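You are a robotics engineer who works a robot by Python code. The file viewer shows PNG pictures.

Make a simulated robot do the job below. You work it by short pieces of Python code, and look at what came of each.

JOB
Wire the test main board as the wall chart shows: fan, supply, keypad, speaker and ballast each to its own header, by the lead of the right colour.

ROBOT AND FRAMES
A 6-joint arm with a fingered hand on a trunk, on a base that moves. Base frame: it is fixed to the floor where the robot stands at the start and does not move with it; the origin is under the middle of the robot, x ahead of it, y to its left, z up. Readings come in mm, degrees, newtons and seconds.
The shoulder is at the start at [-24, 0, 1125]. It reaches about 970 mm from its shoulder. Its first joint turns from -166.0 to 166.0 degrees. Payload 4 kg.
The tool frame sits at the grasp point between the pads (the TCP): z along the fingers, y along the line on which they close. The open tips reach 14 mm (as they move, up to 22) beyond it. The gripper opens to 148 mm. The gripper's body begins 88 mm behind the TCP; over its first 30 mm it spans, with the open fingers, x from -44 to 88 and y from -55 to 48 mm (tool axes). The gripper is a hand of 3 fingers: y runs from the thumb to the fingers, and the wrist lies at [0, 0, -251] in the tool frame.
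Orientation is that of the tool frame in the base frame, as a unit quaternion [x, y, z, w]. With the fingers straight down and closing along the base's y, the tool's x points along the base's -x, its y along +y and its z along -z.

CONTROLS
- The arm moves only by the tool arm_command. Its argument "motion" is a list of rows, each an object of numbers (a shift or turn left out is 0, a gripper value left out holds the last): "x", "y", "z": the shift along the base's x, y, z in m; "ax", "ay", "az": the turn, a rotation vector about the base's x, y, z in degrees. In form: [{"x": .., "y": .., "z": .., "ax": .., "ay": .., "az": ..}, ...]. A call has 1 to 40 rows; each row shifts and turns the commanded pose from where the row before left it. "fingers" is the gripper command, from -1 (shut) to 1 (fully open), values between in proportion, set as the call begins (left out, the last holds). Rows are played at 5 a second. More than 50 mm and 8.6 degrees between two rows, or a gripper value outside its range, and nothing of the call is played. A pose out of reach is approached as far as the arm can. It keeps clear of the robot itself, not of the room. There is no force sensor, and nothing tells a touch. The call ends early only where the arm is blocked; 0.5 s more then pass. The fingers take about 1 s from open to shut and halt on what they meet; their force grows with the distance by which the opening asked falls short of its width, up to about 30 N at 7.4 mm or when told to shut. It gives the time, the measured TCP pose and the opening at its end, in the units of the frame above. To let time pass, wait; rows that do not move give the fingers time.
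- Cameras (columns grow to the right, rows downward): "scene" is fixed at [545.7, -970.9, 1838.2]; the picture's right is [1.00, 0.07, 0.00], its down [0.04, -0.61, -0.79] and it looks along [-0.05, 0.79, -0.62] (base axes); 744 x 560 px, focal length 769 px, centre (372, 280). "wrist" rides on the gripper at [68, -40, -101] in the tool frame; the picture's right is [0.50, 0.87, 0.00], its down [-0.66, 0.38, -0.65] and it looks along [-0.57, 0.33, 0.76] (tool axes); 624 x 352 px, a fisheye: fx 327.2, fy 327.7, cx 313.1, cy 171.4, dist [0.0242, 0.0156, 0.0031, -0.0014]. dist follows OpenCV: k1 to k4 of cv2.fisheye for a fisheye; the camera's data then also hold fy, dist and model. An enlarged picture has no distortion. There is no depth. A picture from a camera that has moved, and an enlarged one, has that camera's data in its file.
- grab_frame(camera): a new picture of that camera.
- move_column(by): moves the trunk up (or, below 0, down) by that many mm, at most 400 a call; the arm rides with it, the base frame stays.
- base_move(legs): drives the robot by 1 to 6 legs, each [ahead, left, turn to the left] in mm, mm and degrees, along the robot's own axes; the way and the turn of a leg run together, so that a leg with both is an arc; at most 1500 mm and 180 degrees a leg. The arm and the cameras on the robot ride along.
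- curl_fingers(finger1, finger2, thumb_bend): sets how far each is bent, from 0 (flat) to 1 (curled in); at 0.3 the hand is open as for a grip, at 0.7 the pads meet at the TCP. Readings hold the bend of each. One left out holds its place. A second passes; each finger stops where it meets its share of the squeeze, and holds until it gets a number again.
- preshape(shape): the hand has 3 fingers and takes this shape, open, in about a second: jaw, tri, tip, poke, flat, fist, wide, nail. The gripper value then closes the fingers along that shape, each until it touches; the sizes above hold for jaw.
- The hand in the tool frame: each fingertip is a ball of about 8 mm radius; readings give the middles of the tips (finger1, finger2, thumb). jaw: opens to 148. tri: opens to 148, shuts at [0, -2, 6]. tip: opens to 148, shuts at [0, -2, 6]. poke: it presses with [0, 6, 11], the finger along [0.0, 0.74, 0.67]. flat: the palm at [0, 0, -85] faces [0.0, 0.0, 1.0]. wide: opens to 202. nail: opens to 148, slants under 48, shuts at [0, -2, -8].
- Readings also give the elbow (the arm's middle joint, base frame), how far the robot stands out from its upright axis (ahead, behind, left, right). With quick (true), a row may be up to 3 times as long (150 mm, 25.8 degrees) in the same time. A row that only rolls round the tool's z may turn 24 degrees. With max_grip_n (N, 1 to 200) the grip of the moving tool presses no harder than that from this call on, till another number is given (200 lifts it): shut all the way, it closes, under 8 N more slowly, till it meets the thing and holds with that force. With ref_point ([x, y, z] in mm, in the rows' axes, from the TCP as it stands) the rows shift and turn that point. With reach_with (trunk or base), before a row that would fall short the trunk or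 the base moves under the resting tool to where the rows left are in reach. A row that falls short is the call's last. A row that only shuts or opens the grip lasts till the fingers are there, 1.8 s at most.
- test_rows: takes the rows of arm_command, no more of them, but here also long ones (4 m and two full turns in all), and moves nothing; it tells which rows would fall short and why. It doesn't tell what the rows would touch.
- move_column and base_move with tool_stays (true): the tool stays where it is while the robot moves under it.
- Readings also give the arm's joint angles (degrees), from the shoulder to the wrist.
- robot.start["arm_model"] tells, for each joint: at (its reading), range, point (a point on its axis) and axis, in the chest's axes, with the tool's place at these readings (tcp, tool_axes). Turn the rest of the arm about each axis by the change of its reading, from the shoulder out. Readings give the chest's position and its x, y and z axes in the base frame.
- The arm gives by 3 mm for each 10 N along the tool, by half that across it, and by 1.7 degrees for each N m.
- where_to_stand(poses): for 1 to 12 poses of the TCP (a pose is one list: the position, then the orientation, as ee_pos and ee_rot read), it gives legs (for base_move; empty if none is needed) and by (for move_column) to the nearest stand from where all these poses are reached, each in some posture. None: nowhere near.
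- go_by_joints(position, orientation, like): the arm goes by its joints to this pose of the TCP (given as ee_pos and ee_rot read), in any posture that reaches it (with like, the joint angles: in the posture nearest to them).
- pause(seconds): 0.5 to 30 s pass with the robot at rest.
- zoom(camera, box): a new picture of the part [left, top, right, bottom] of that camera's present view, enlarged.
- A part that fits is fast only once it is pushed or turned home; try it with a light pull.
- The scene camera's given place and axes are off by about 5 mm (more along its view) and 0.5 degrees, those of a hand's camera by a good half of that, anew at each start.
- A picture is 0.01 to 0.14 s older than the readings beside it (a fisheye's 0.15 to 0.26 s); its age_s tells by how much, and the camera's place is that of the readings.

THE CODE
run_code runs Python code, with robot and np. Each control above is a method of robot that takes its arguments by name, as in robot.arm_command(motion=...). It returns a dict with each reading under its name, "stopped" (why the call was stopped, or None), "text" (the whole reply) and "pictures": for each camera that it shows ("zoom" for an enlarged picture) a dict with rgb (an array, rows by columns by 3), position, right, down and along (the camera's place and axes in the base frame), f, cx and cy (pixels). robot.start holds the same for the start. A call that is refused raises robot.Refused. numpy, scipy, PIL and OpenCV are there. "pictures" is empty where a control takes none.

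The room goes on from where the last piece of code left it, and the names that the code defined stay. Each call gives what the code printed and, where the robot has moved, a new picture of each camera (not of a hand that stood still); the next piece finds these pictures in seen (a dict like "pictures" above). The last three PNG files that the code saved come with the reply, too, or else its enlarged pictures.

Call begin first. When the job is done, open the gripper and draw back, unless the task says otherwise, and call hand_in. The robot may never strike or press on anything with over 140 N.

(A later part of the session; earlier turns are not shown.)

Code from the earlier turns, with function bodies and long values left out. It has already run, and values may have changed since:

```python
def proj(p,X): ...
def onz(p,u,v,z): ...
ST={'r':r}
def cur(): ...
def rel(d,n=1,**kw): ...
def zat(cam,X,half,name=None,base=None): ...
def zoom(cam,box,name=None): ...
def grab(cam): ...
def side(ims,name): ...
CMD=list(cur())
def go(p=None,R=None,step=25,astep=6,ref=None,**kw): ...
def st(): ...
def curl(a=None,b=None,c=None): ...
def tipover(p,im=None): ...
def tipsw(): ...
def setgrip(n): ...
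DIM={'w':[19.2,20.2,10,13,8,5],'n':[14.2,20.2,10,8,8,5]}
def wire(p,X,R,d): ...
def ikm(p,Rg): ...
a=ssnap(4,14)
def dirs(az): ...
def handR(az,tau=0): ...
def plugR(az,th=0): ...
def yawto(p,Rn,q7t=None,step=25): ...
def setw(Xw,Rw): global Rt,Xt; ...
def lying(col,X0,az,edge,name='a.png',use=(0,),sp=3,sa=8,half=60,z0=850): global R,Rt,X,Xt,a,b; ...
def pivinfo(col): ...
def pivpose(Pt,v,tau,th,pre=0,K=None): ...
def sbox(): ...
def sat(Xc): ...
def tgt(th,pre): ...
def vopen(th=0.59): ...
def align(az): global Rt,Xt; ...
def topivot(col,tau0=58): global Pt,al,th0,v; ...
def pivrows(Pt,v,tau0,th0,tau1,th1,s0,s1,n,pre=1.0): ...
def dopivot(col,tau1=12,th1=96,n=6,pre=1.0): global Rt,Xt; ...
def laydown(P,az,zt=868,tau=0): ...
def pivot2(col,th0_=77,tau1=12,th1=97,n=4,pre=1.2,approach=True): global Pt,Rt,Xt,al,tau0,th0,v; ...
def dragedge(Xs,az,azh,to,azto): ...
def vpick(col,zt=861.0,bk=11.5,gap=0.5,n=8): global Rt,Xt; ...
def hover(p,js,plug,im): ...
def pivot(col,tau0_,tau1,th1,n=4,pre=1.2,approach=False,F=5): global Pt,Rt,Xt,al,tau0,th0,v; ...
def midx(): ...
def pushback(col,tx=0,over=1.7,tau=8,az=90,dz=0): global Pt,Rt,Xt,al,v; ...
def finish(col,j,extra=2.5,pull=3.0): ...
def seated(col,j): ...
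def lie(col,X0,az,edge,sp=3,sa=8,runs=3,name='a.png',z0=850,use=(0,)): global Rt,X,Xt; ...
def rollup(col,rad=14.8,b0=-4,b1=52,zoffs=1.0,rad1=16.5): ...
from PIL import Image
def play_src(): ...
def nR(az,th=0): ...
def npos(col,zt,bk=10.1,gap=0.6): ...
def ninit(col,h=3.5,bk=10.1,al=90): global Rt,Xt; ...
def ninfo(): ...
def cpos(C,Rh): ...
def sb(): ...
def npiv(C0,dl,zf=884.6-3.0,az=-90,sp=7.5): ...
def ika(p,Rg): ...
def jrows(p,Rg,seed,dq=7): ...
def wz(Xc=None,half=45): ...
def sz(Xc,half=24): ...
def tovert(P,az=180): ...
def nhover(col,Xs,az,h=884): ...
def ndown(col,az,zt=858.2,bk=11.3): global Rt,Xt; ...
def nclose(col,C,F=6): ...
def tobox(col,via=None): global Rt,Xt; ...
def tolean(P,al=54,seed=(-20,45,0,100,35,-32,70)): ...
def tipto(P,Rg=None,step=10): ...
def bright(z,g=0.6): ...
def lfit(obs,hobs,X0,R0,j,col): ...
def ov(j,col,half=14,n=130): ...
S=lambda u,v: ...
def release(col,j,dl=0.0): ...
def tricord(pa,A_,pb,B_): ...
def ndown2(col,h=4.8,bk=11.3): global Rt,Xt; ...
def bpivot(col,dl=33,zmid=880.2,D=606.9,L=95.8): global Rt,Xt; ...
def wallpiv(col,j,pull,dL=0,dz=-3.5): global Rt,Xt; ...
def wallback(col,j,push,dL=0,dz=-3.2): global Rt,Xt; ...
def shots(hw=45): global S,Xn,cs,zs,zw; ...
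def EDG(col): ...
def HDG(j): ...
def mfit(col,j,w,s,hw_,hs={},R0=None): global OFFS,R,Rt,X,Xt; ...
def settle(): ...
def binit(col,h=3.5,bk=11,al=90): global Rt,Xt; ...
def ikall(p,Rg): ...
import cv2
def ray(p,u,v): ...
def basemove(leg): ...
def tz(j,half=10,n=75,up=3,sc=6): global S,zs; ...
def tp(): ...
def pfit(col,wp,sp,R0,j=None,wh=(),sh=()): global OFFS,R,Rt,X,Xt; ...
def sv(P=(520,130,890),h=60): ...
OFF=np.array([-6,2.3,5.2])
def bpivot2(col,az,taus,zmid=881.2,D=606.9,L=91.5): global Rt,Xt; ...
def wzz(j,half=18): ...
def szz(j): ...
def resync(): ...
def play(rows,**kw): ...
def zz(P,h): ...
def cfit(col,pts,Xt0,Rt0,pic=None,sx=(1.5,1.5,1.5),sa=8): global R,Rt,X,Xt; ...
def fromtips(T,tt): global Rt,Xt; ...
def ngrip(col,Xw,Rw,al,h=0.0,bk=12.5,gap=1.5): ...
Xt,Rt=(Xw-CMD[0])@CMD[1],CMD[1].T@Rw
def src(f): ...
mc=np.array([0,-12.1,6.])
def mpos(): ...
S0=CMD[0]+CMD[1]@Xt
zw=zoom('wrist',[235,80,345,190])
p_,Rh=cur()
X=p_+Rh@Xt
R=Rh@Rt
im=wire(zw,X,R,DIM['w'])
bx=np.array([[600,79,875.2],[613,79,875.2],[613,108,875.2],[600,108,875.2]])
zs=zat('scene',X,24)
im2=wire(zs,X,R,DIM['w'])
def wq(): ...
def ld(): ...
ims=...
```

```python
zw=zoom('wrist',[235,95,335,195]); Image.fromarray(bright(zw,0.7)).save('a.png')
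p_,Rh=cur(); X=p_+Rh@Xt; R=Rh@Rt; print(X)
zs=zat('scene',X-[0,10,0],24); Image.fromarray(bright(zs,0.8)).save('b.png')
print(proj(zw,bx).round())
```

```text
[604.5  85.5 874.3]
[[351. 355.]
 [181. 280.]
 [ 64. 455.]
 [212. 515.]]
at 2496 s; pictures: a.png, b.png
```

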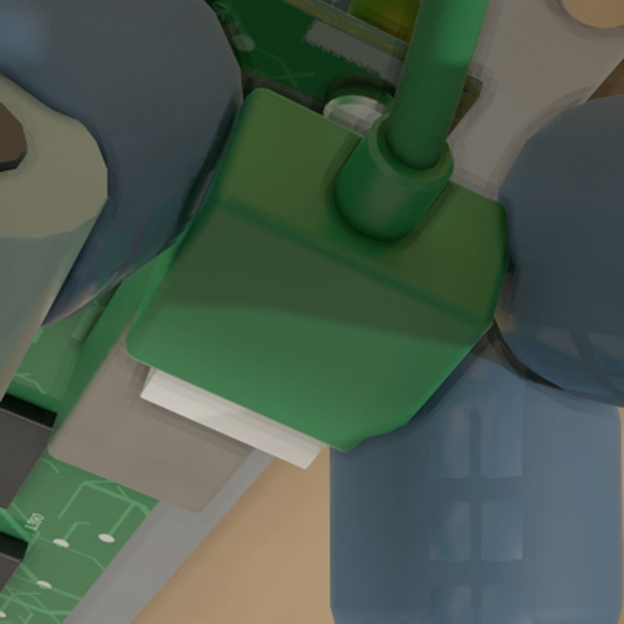

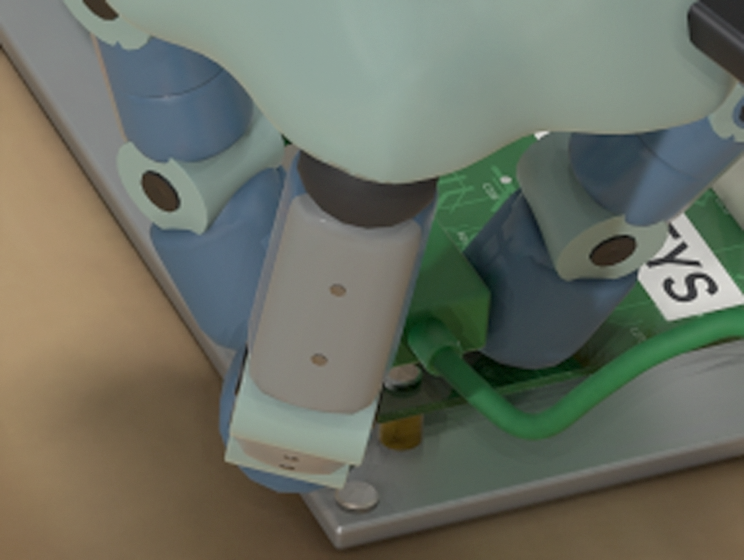

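```python
pts=[((9.6,-5,-20.2),(214,199)),((-9.6,-5,-20.2),(497,329)),((9.6,5,-20.2),(252,84)),((9.6,-5,0),(123,353)),((-9.6,-5,0),(350,455)),((6.5,-2.5,8),(140,398)),((-6.5,-2.5,8),(307,469))]
cfit('green',pts,Xt.copy(),Rt.copy(),sx=(4,4,4),sa=12)
print(X,R[:,2],R[:,0])
side([wire(zw,X,R,DIM['w']),wire(zs,X,R,DIM['w'])],'a.png')
```

```text
res [ 0.   0.  -2.2 -0.7  0.9 -0.1 -0.7  0.4  5.1  2.  -0.4 -0.5 -2.8 -1.3] [ 0.3  0.3  0.4 -1.5 -0.8  1.1]
tips [[-16.5, 1.3, -23.4], [-14.7, -2.4, -9.1], [14.5, -0.2, -16.9]]
tips in plug (nominal) [[-17.0, 1.6, -23.8], [-16.6, -3.4, -9.5], [14.4, -1.4, -17.8]] alpha 71.0 x in tool [-0. -1.  0.]
[604.7  84.5 874.3] [-0.  1.  0.] [ 1.  0. -0.]
at 2496 s; pictures: a.png
```

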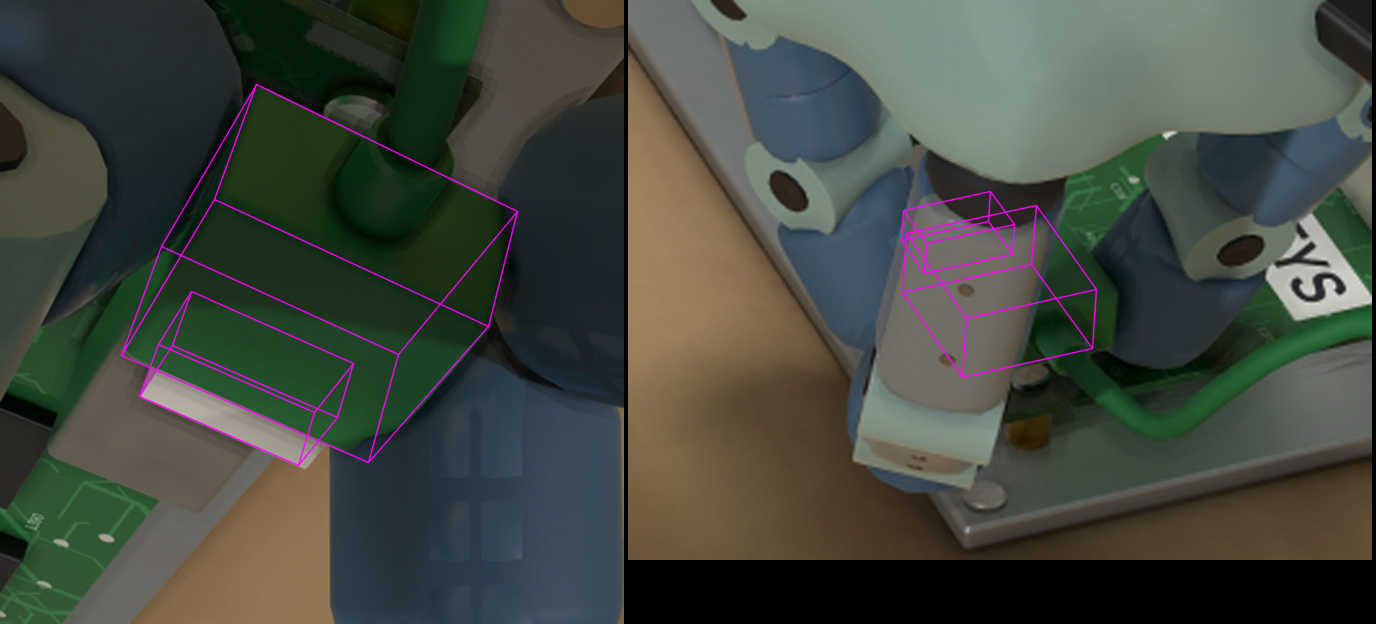

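```python
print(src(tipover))
im=wire(zs,X,R,DIM['w']); im=tipover(zs,im); im1=tipover(zw,wire(zw,X,R,DIM['w']))
for I,z_ in ((im1,zw),(im,zs)):
    cv2.polylines(I,[proj(z_,bx).round().astype(np.int32)],True,(255,255,0),1)
    cv2.polylines(I,[proj(z_,np.array([[600,90,863],[600,60,863],[640,60,863]])).round().astype(np.int32)],False,(0,255,255),1)
side([im1,im],'a.png')
print(zw['position'],zw['f'],zs['f'])
```

```text
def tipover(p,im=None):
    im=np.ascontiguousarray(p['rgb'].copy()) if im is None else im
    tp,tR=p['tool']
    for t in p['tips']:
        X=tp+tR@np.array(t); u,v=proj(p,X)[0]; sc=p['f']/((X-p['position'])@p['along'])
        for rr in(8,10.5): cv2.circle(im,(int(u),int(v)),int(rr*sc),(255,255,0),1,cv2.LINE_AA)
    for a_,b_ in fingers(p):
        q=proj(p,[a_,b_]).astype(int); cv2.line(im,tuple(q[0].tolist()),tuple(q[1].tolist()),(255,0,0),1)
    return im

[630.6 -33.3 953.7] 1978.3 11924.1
at 2496 s; pictures: a.png
```

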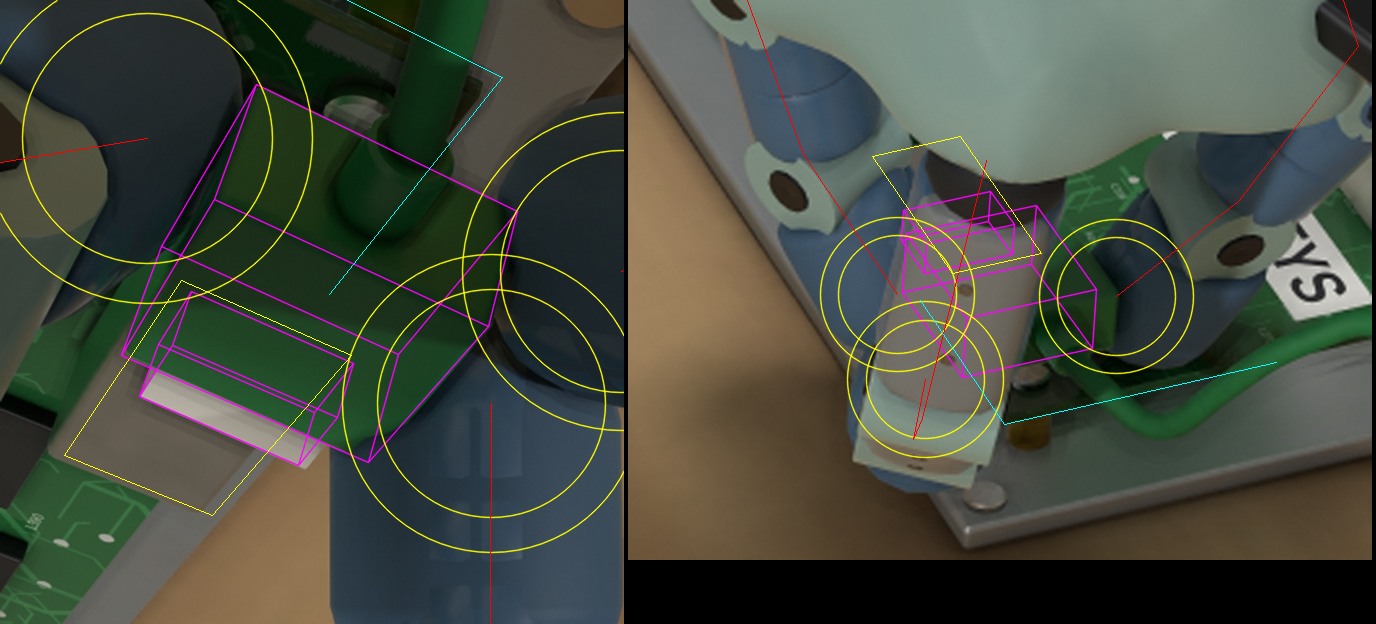

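```python
ims=[wq()]
for i in range(2):
    rel([0,1.5,0],2); settle(); ld(); ims+=[wq()]
side(ims,'a.png')
```

```text
[-6.   4.2  5. ] [[589.0, 62.0, 873.9], [590.6, 76.4, 877.7], [619.8, 69.2, 874.7]] [[7.1, 4.2, 5.9], [-7.7, 2.9, 7.2], [-0.5, -26.5, 7.9]]
[-5.8  4.8  4.3] [[589.9, 63.9, 872.6], [590.3, 78.4, 879.0], [620.8, 70.5, 873.3]] [[7.6, 3.5, 6.4], [-8.3, 3.4, 5.3], [0.4, -27.3, 8.3]]
at 2498 s; pictures: scene, wrist, a.png
```

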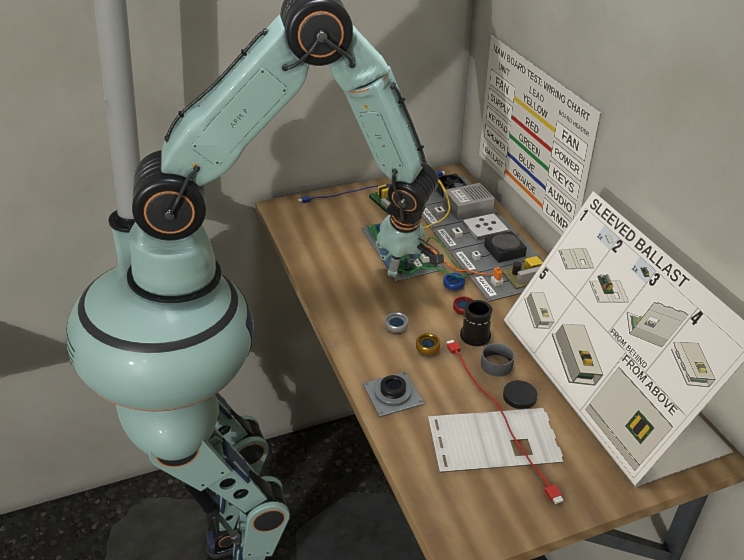

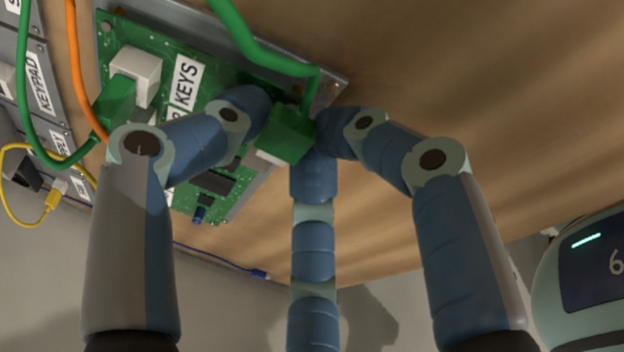

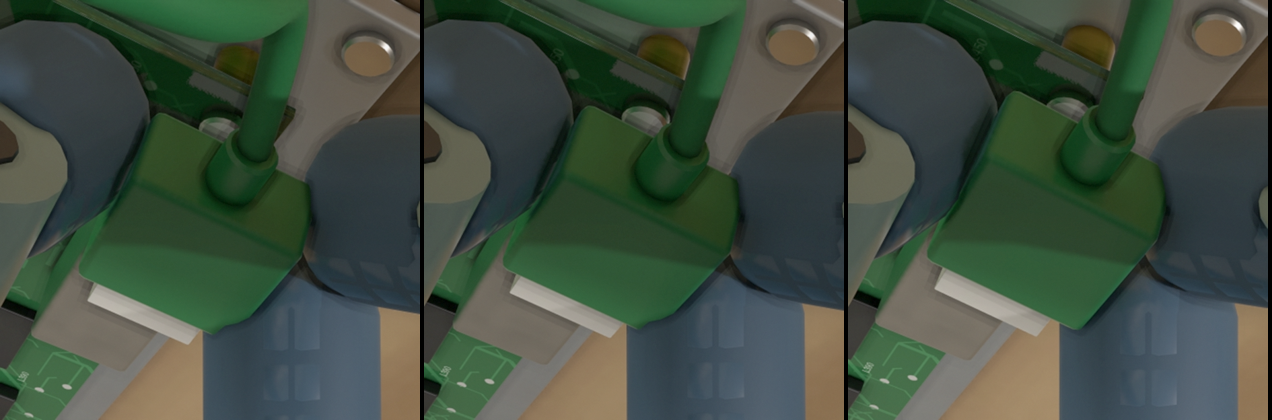

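```python
rel([0,-3,1],2); rel([0,0,9],2); rel([0,24,0],4); settle(); ld()
zw=zoom('wrist',[235,80,335,180]); Image.fromarray(bright(zw,0.7)).save('a.png')
p_,Rh=cur(); X=p_+Rh@Xt; R=Rh@Rt; print(X)
zs=zat('scene',X-[0,10,0],24); Image.fromarray(bright(zs,0.8)).save('b.png')
```

```text
[-4.9  4.6  5. ] [[590.0, 83.3, 883.0], [590.2, 98.8, 889.1], [620.8, 91.9, 884.8]] [[8.9, 4.2, 6.2], [-7.7, 4.3, 5.8], [-0.4, -26.4, 7.7]]
[606.1 108.7 885.1]
at 2502 s; pictures: scene, wrist, a.png, b.png
```

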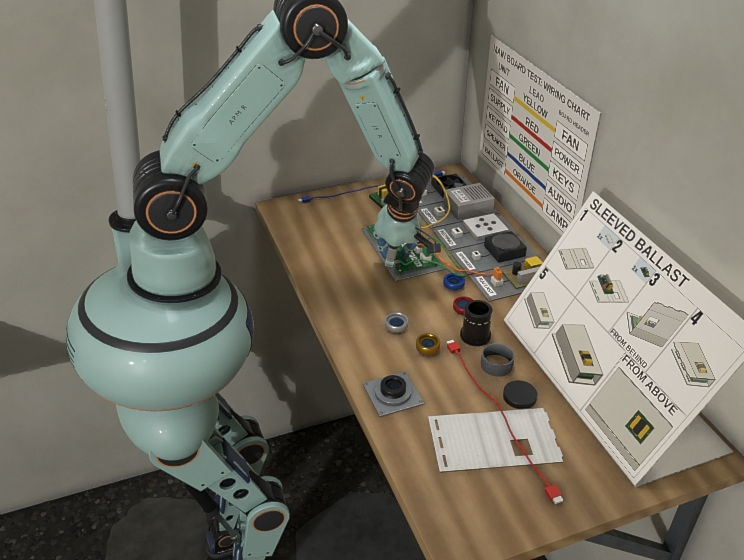

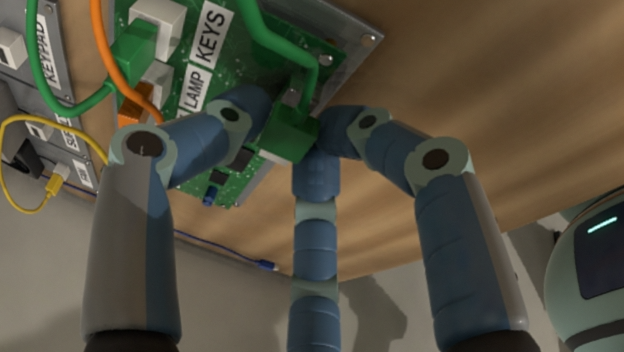

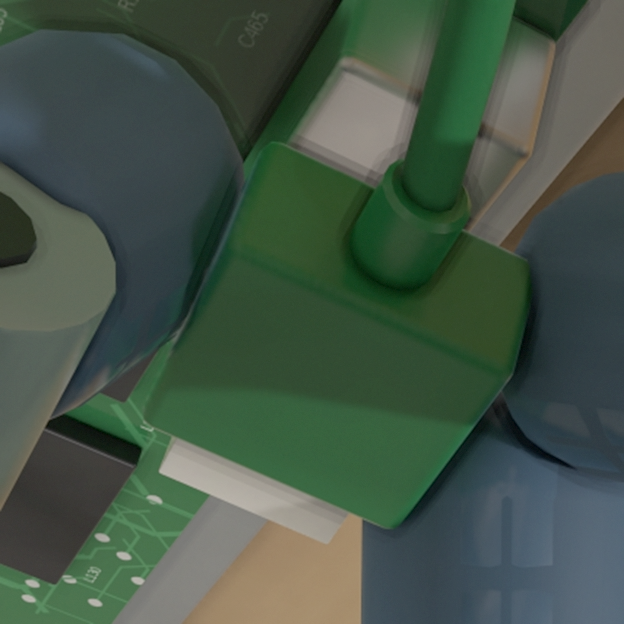

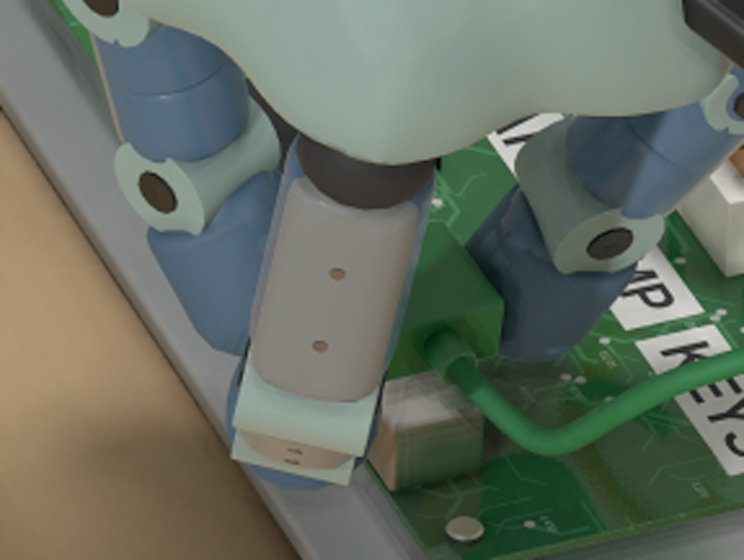

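```python
pts=[((9.6,-5,-20.2),(230,246)),((-9.6,-5,-20.2),(515,375)),((9.6,5,-20.2),(267,137)),((-9.6,5,-20.2),(535,262)),((9.6,-5,0),(139,420)),((-9.6,-5,0),(396,533)),((6.5,-2.5,8),(158,472)),((-6.5,-2.5,8),(328,543))]
cfit('green',pts,Xt.copy(),Rt.copy(),sx=(6,6,6),sa=12)
print(X,R[:,2],R[:,0])
side([wire(zw,X,R,DIM['w']),wire(zs,X,R,DIM['w'])],'a.png')
```

```text
res [-0.5  0.1 -0.7 -0.2  0.6 -0.3  1.2 -0.2  0.2  1.1 -0.5 -0.5  0.8  0.4 -1.1 -0.5] [ 4.  -0.1 -1.9 -1.4 -2.2 -2. ]
tips [[-17.3, 2.1, -20.0], [-16.3, -3.2, -4.2], [13.9, -0.5, -13.2]]
tips in plug (nominal) [[-17.7, 1.5, -18.7], [-16.7, -2.9, -4.2], [13.8, -1.5, -13.9]] alpha 73.3 x in tool [-0.1 -1.   0.1]
[606.3 104.6 885.6] [-0.1  1.   0.1] [ 1.   0.1 -0. ]
at 2502 s; pictures: a.png
```

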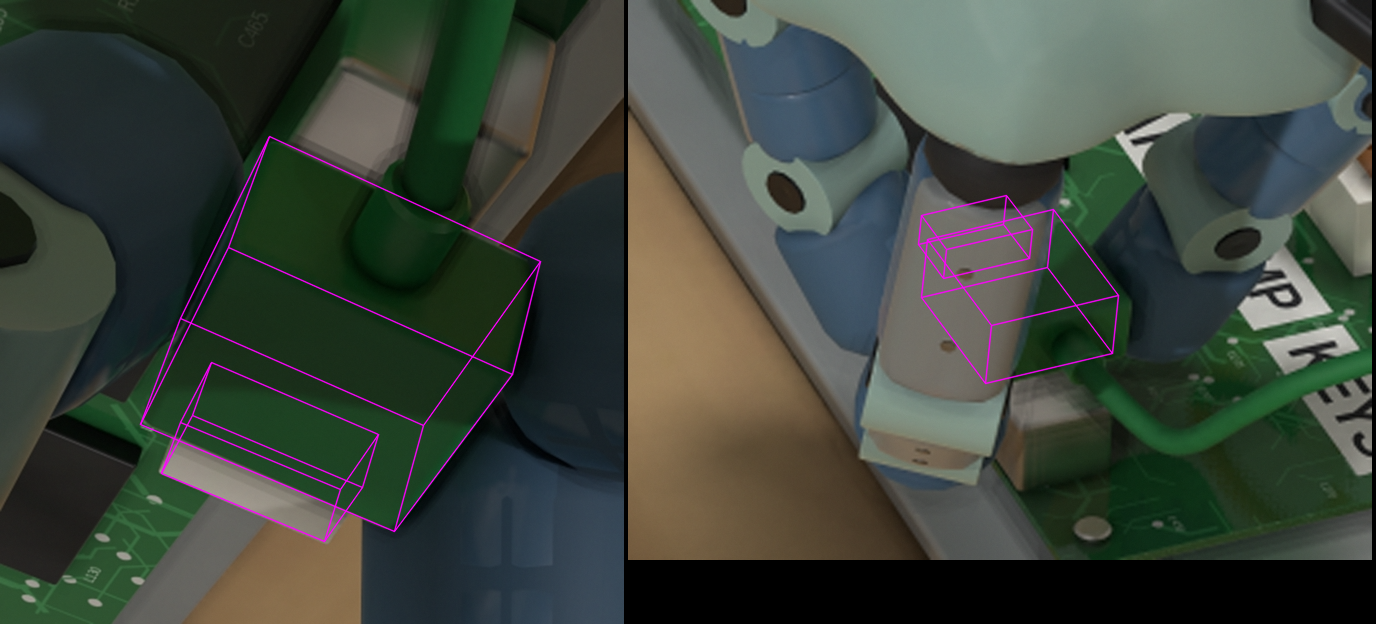

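```python
rel([0,2.5,-4],2); rel([0,0,-3.5],3); settle(); ld(); ims=[wq()]
setgrip(12); curl(0.70,0.70,0.75); settle(); ld(); ims+=[wq()]
setgrip(18); curl(0.70,0.70,0.75); settle(); ld(); ims+=[wq()]
side(ims,'a.png'); print(mpos())
```

```text
[-5.5  5.1  3.7] [[589.4, 86.4, 874.2], [589.4, 102.2, 879.1], [620.2, 94.9, 876.1]] [[8.9, 4.2, 6.2], [-7.6, 4.6, 7.0], [-0.4, -26.4, 7.7]]
[-5.5  6.2  3.2] [[590.0, 89.3, 874.9], [589.4, 103.0, 878.2], [619.0, 96.0, 873.9]] [[6.7, 3.6, 5.7], [-7.3, 4.5, 7.3], [0.1, -25.2, 9.3]]
[-0.8  4.7  3.3] [[594.5, 89.2, 876.6], [596.1, 103.0, 878.5], [620.3, 94.5, 874.0]] [[4.9, 3.9, 4.7], [-8.7, 2.6, 7.6], [0.3, -21.8, 9.3]]
[611.4  89.  873.8]
at 2510 s; pictures: scene, wrist, a.png
```

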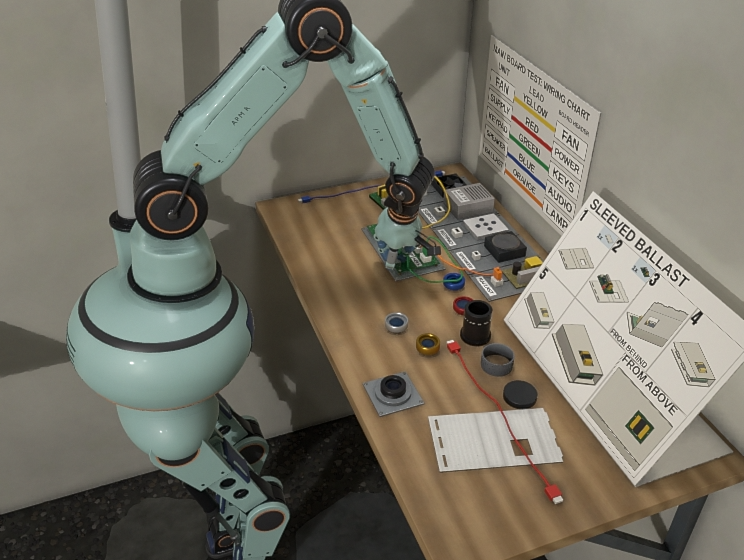

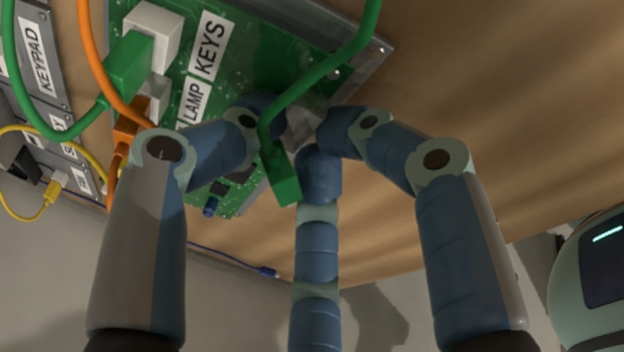

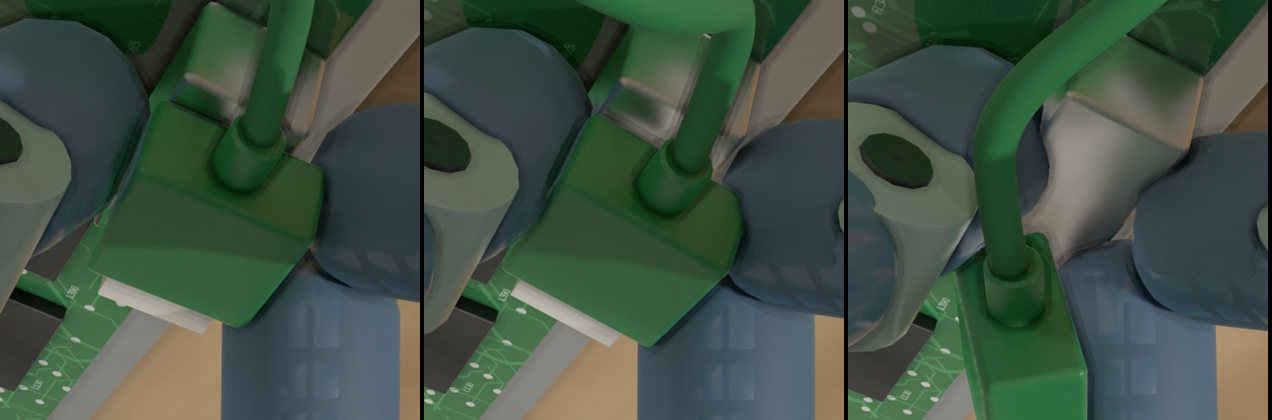

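```python
zw=zoom('wrist',[220,100,350,230]); zs=zat('scene',[606,95,885],26)
side([bright(zw,0.7),bright(zs,0.8)],'a.png')
```

```text
at 2510 s; pictures: a.png
```

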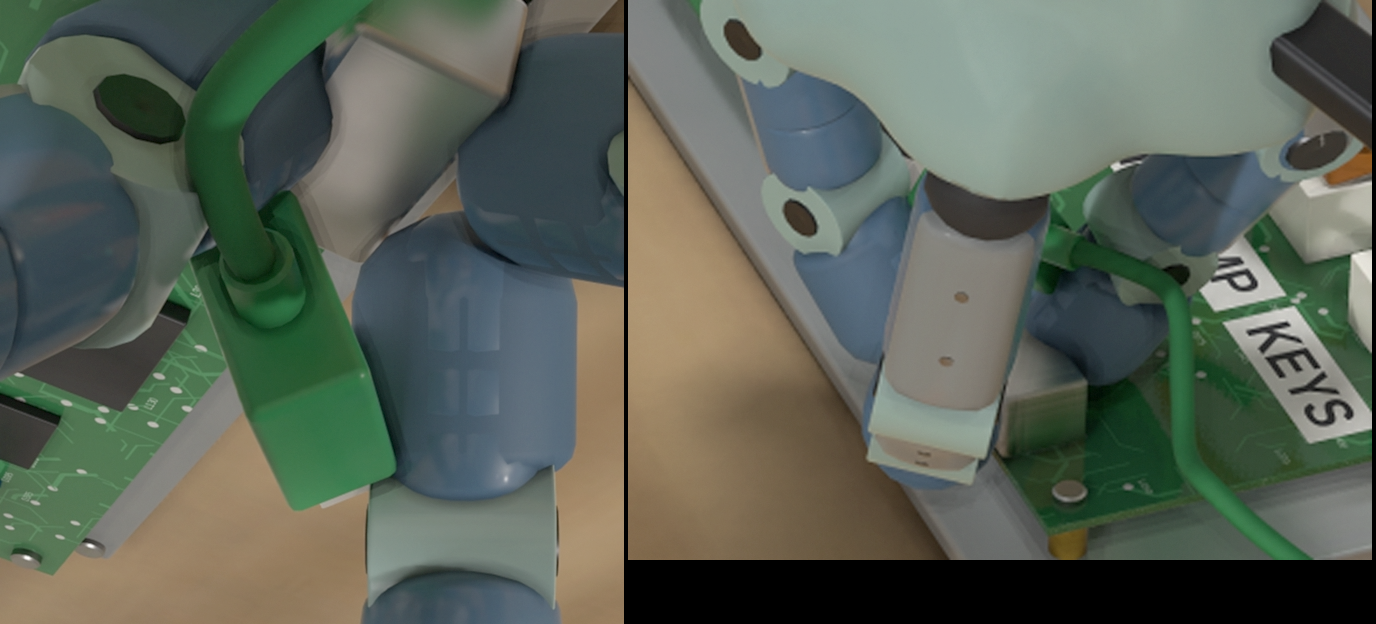

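```python
def wq2(): return np.array(Image.fromarray(bright(zoom('wrist',[220,90,360,230]),0.75)).resize((420,420)))
setgrip(3); curl(0.70,0.70,0.66); settle(); ld(); ims=[wq2()]
rel([0,0,12],6); settle(); ld(); ims+=[wq2()]
side(ims,'a.png')
```

```text
[-3.   4.8  3.8] [[591.0, 87.7, 875.4], [592.4, 100.9, 880.1], [619.1, 94.2, 875.0]] [[7.0, 5.2, 5.7], [-7.0, 4.1, 5.8], [0.5, -22.8, 8.6]]
[-5.8  4.1  4.4] [[588.2, 86.9, 888.1], [589.5, 100.1, 892.7], [613.8, 93.3, 888.0]] [[7.0, 5.2, 5.7], [-7.0, 4.1, 5.8], [0.5, -20.3, 8.1]]
at 2515 s; pictures: scene, wrist, a.png
```

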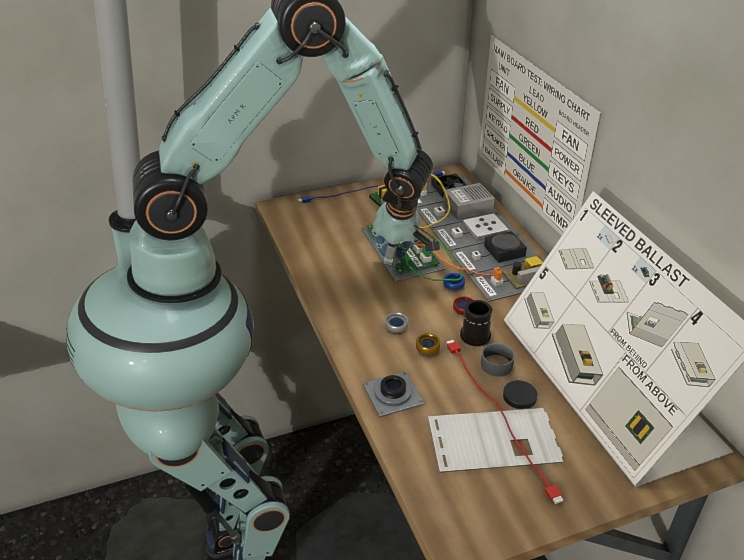

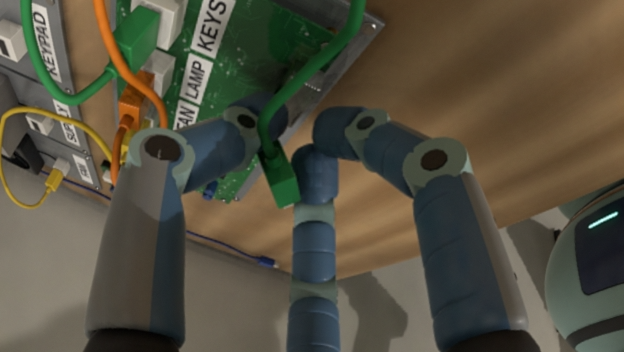

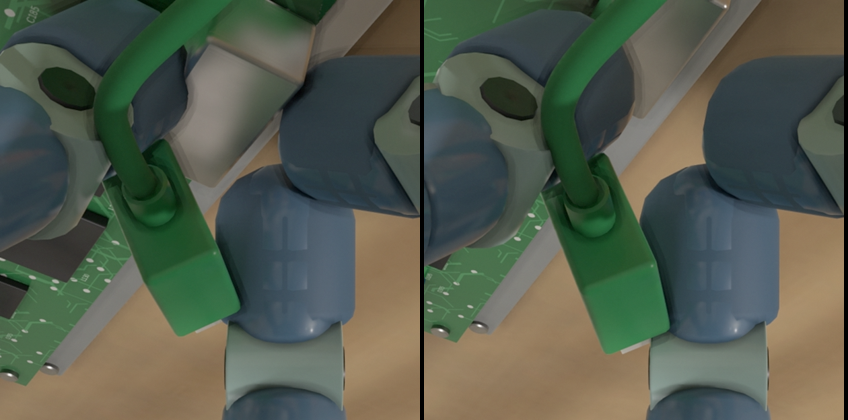

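```python
rel([-75,-5,4],8); settle(); ld(); ims=[wq2()]
rel([0,0,-32],6); settle(); ld(); ims+=[wq2()]
curl(0.70,0.70,0.62); settle(); ims+=[wq2()]
curl(0.70,0.70,0.59); settle(); ims+=[wq2()]; ld()
side(ims,'a.png')
```

```text
[-4.8  6.3  2.9] [[514.2, 84.1, 890.6], [515.5, 97.3, 895.2], [539.8, 90.5, 890.5]] [[7.0, 5.2, 5.7], [-7.0, 4.1, 5.8], [0.5, -20.3, 8.1]]
[-5.6  3.9  4.4] [[513.3, 81.8, 860.0], [513.5, 94.7, 865.0], [538.8, 88.4, 860.1]] [[7.0, 5.2, 5.7], [-6.8, 5.3, 5.4], [0.3, -20.1, 8.2]]
[-5.6  5.2  4.1] [[513.3, 83.1, 859.8], [514.1, 95.9, 864.2], [548.7, 89.0, 861.3]] [[7.0, 5.2, 5.7], [-6.5, 4.7, 5.9], [0.2, -30.0, 6.6]]
at 2523 s; pictures: scene, wrist, a.png
```

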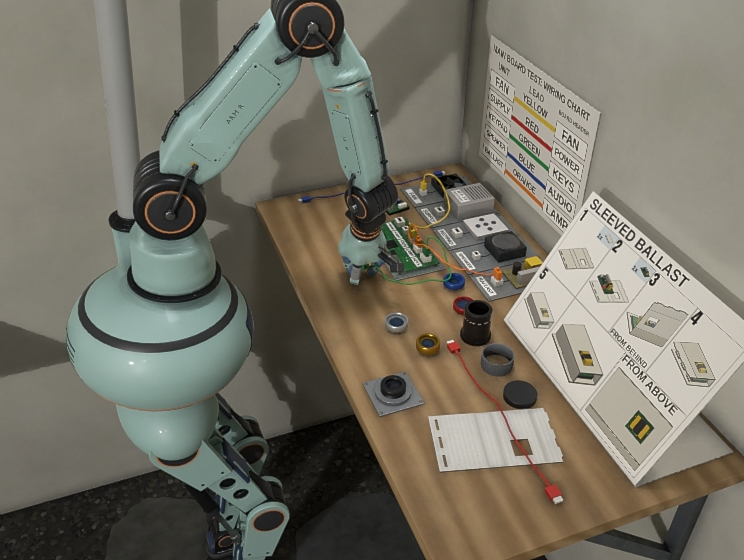

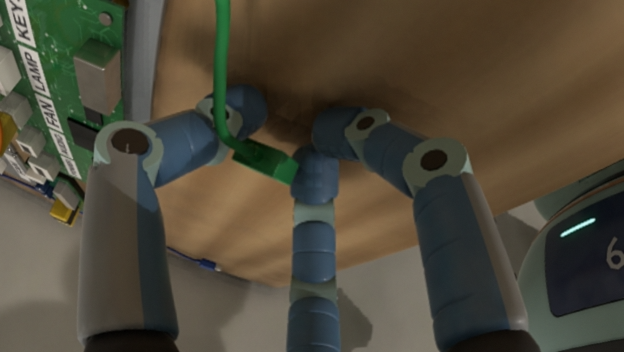

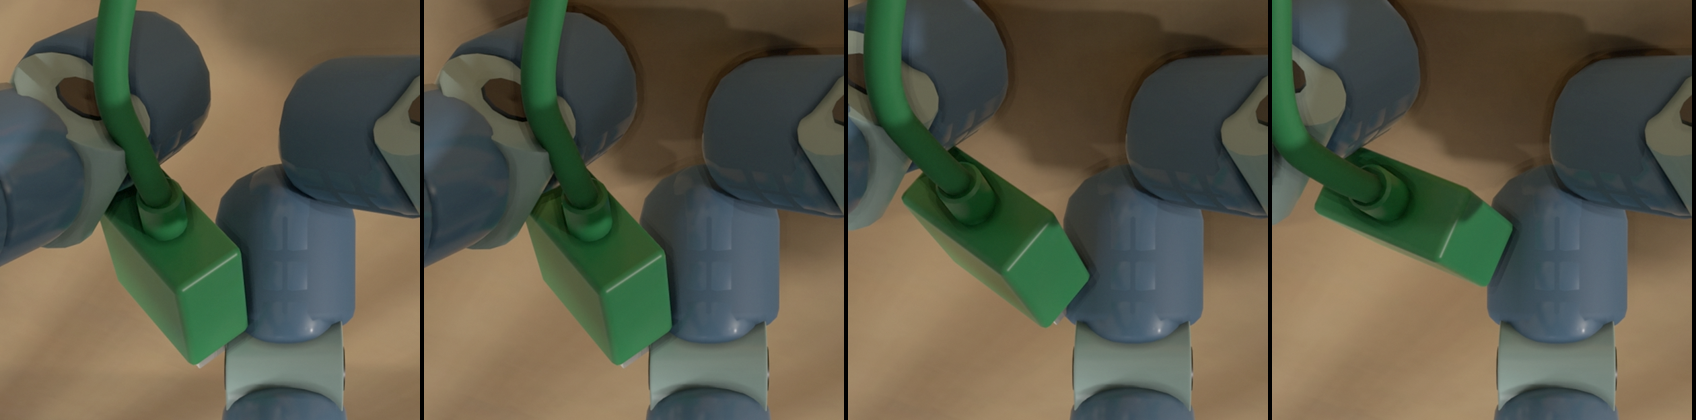

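```python
zw=zoom('wrist',[215,110,315,210]); Image.fromarray(bright(zw,0.7)).save('a.png')
zs=zat('scene',[530,100,870],26); Image.fromarray(bright(zs,0.8)).save('b.png')
```

```text
at 2523 s; pictures: a.png, b.png
```

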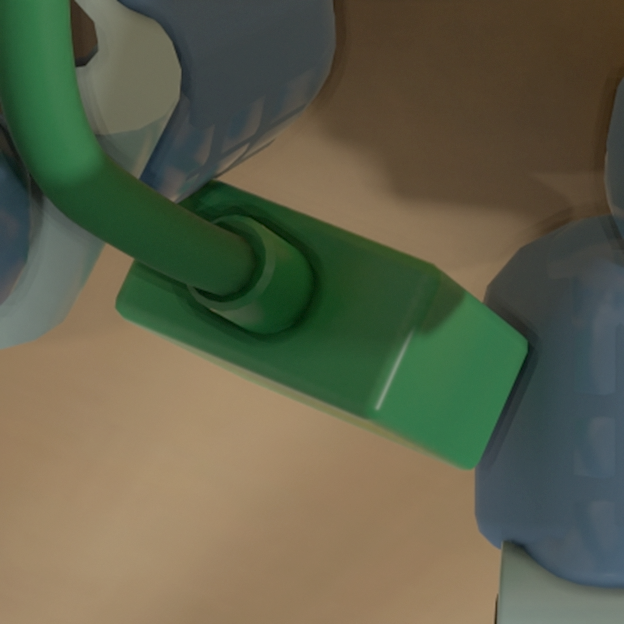

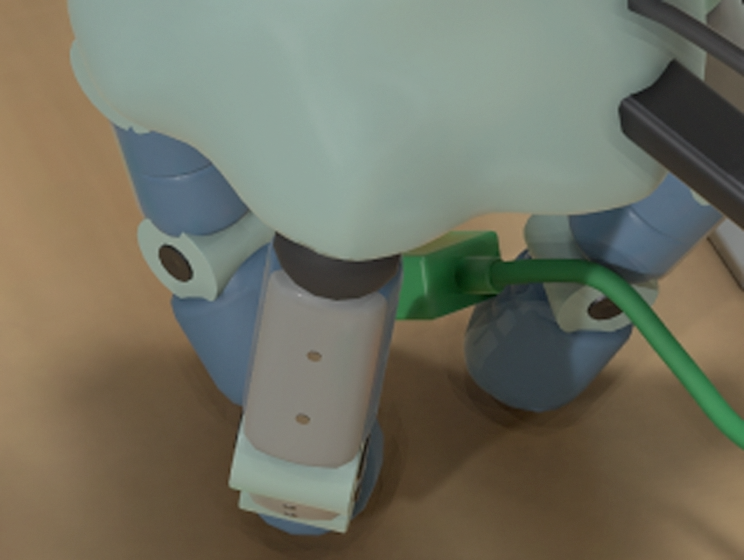

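```python
setgrip(6)
curl(0.68,0.68,0.56); settle(); ims=[wq2()]
curl(0.66,0.66,0.52); settle(); ims+=[wq2()]
rel([0,0,22],4); settle(); ims+=[wq2()]; ld()
side(ims,'a.png')
```

```text
[-6.1  6.1  2.9] [[510.9, 77.3, 878.0], [511.0, 102.5, 887.1], [560.2, 89.2, 882.2]] [[14.2, 7.0, 5.8], [-12.6, 7.5, 5.8], [0.5, -42.0, 6.4]]
at 2530 s; pictures: scene, wrist, a.png
```

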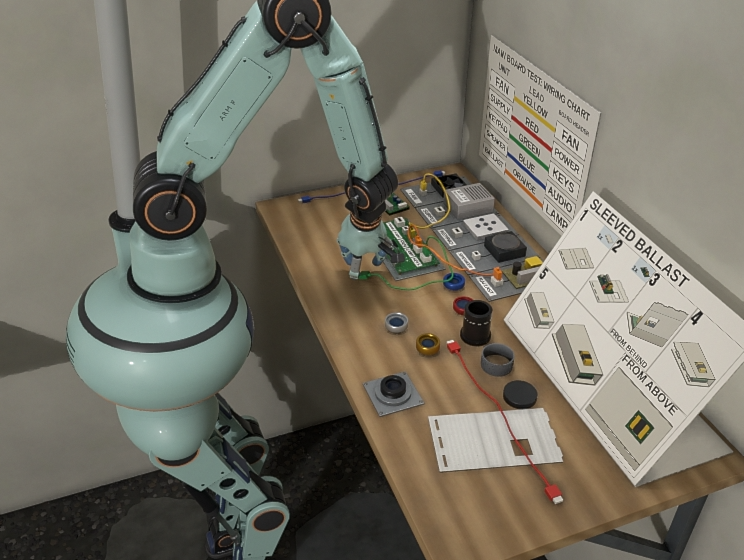

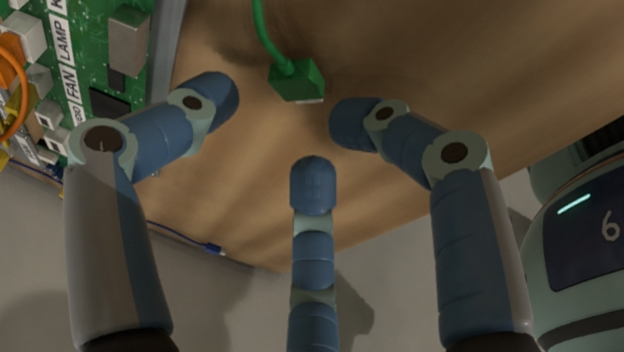

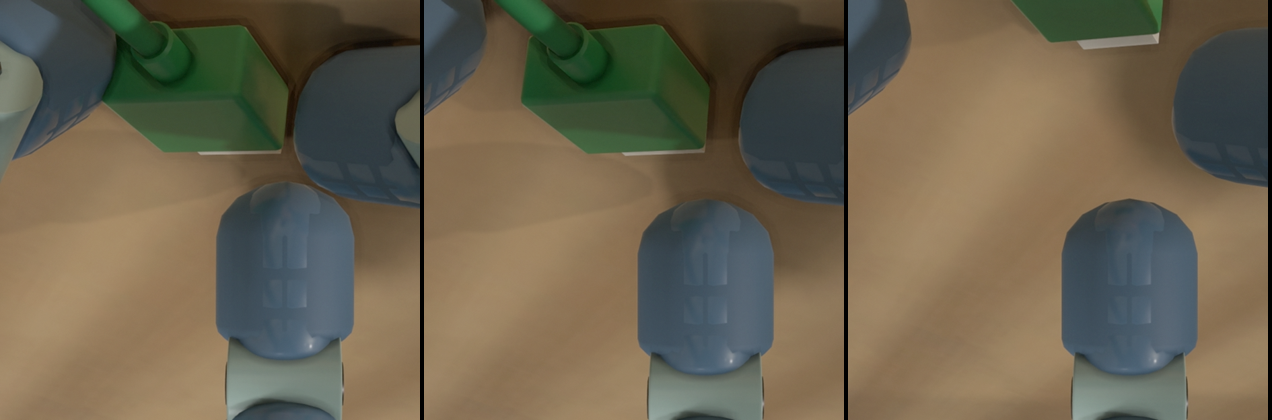

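```python
w=grab('wrist'); P0=onz(w,311,98,857); print(P0)
curl(0.66,0.66,0.55); curl(0.70,0.70,0.55)
nhover('green',np.array(P0),122,h=888); settle()
X0,az=lie('green',P0,122,False,sp=5,sa=12); st()
```

```text
[524.9  93.7 857. ]
gfit [(212.8, 0.0, 0.0), (202.3, 0.3, 1.4), (197.7, 0.2, 1.2)] (440.1, 443.0, array([81.8]))
plug [527.8  95.8 855. ] nose [-0.679, 0.727, -0.1] wid [0.731, 0.683, 0.005] offs [0. 0. 0.]
alpha -61.6 nx -78.0 tips in plug [[-23.3, -31.1, -13.7], [-20.5, -32.6, 1.5], [17.0, -31.1, -14.1]]
az 133.0 X [527.4  96.1 854. ] in tool [ -7.8 -16.5  38.9] tool-cmd [-5.1  6.3  4.1]
t 2534.2 p [517.7  79.8 892.2] -cmd [-4.9  5.4  3.4] [-0.   0.   0.4] q [-5.1, 23.0, 0.0, 134.6, -1.8, 16.8, 154.0] tips [[7.4, 4.4, 5.7], [-8.1, 4.5, 5.7], [0.3, -35.3, 5.5]] [0.7, 0.7, 0.54]
at 2534 s; pictures: scene, wrist, a.png
```

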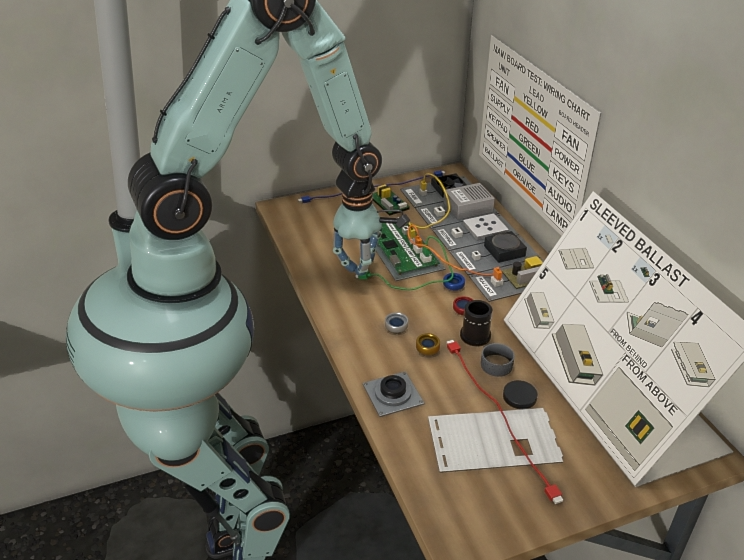

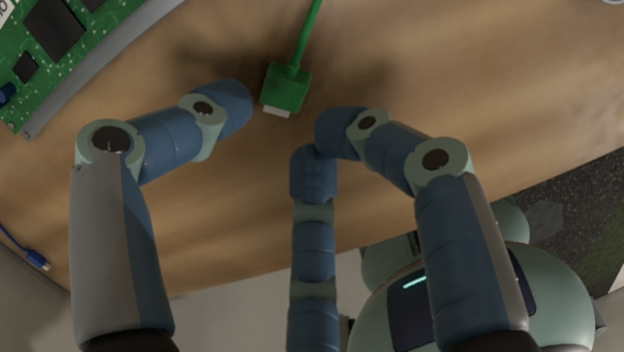

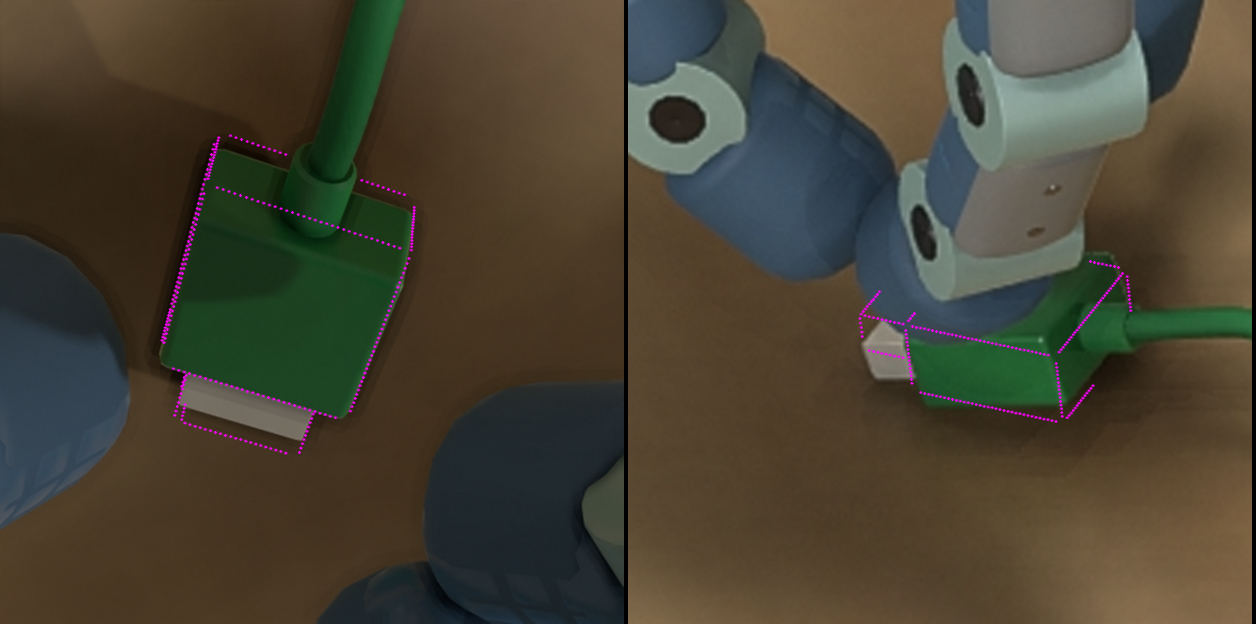

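```python
zw=a
pts=[((9.6,-5,-20.2),(192,221)),((-9.6,-5,-20.2),(403,285)),((9.6,5,-20.2),(217,146)),((-9.6,5,-20.2),(414,209)),((9.6,-5,0),(157,362)),((-9.6,-5,0),(348,421)),((6.5,-2.5,8),(180,404)),((-6.5,-2.5,8),(304,440))]
tp_,tR=zw['tool']; Rt=tR.T@nR(133,15)
cfit('green',pts,Xt.copy(),Rt.copy(),sx=(8,8,8),sa=15)
print(X,R[:,2],R[:,0],np.degrees(np.arcsin(-R[2,2])),np.degrees(np.arctan2(R[1,2],R[0,2])))
c=zw['position']; X2=c+(X-c)*((854.8-c[2])/(X[2]-c[2])); print('on table',X2,np.linalg.norm(X2-X))
zs=zat('scene',X2,20); side([wire(zw,X,R,DIM['w']),wire(zs,X2,R,DIM['w'])],'a.png')
```

```text
res [ 0.5 -0.2 -0.5  0.6 -0.7 -1.2  0.7 -0.2  0.8  1.3 -0.9 -0.1  0.8  0.1 -0.7 -0.2] [-0.1  0.4  2.5  0.4  5.4 -1. ]
tips [[-23.6, -29.5, -22.6], [-20.6, -34.8, -8.3], [16.7, -29.8, -23.7]]
tips in plug (nominal) [[-23.9, -29.1, -22.6], [-20.9, -34.3, -8.7], [16.8, -28.9, -23.1]] alpha 69.2 x in tool [-0.2 -1.   0. ]
[527.   96.  851.5] [-0.7  0.7 -0.3] [ 0.7  0.7 -0. ] 20.41019638420795 134.18791963516384
on table [528.4  94.8 854.8] 3.8105397323035404
at 2534 s; pictures: a.png
```

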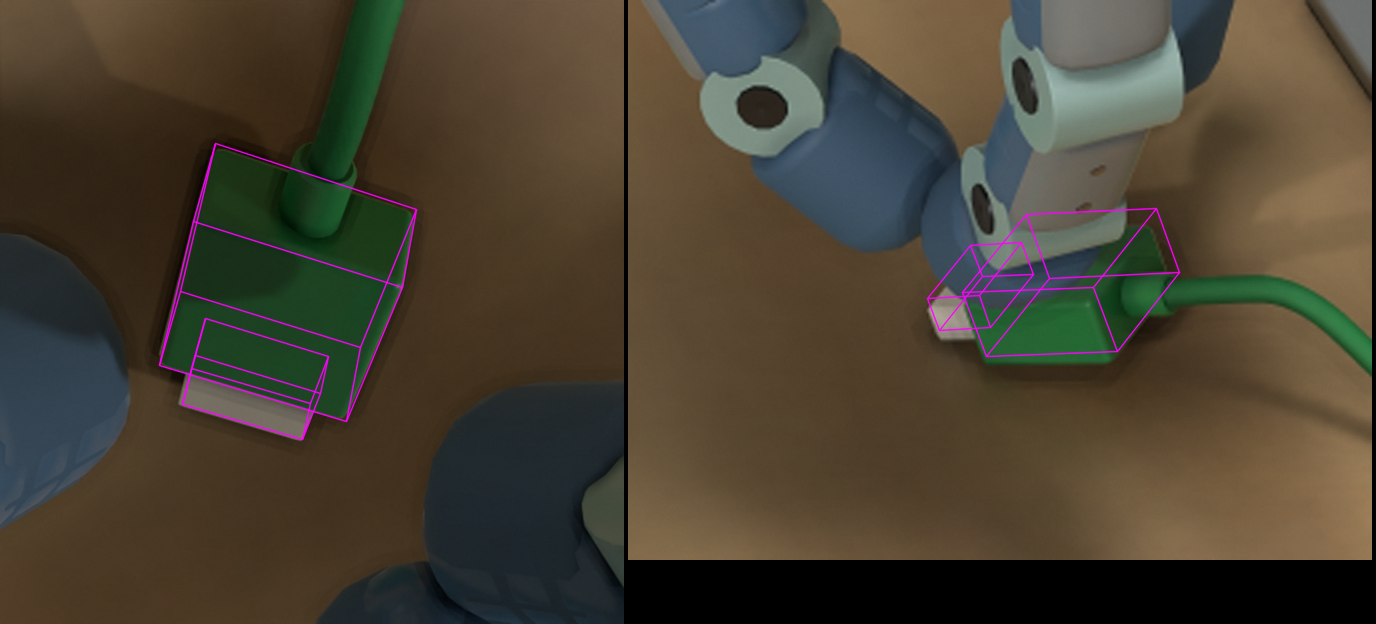

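```python
Rp=nR(134.2,19); Xt=(X2-tp_)@tR; Rt=tR.T@Rp
Xw=CMD[0]+CMD[1]@Xt; Rw=CMD[1]@Rt
pg,Rg=ngrip('green',Xw,Rw,63,h=0.9,bk=11.8,gap=1.5)
print(pg,[(pg+Rg@t+tp_-CMD[0]).round(1) for t in ([7.6,4.4,6],[-7.6,4.4,6],[0,-33,6])],ikm(pg+OFF,Rg))
go(pg+[0,0,15],Rg,step=6,astep=4); curl(None,None,0.567)
go(pg+[0,0,0.5],Rg,step=4); settle(); Xt,Rt=(Xw-CMD[0])@CMD[1],CMD[1].T@Rw; ld(); ninfo()
zw=zoom('wrist',[235,80,335,180]); p_,Rh=cur(); zs=zat('scene',X2,20)
side([wire(zw,zw['tool'][0]+zw['tool'][1]@Xt,zw['tool'][1]@Rt,DIM['w']),zs['rgb']],'a.png')
```

```text
[530.6  69.4 861.3] [array([527. ,  67.8, 858.4]), array([516.6,  78.7, 860.6]), array([548.8,  99.2, 859.5])] [[0.0, 30.0, 0.0, 129.0, 15.0, 22.0, 121.0]]
[-5.8  3.7  3.6] [[526.4, 66.3, 858.5], [515.4, 76.4, 860.9], [548.8, 97.1, 860.1]] [[7.0, 3.7, 6.0], [-8.1, 4.5, 5.7], [0.4, -33.9, 5.5]]
tips in plug (nominal) [[-20.0, 2.1, -18.7], [-20.0, -4.8, -5.2], [18.6, -0.9, -11.7]] alpha 63.0 x in tool [-0. -1. -0.]
at 2538 s; pictures: scene, wrist, a.png
```

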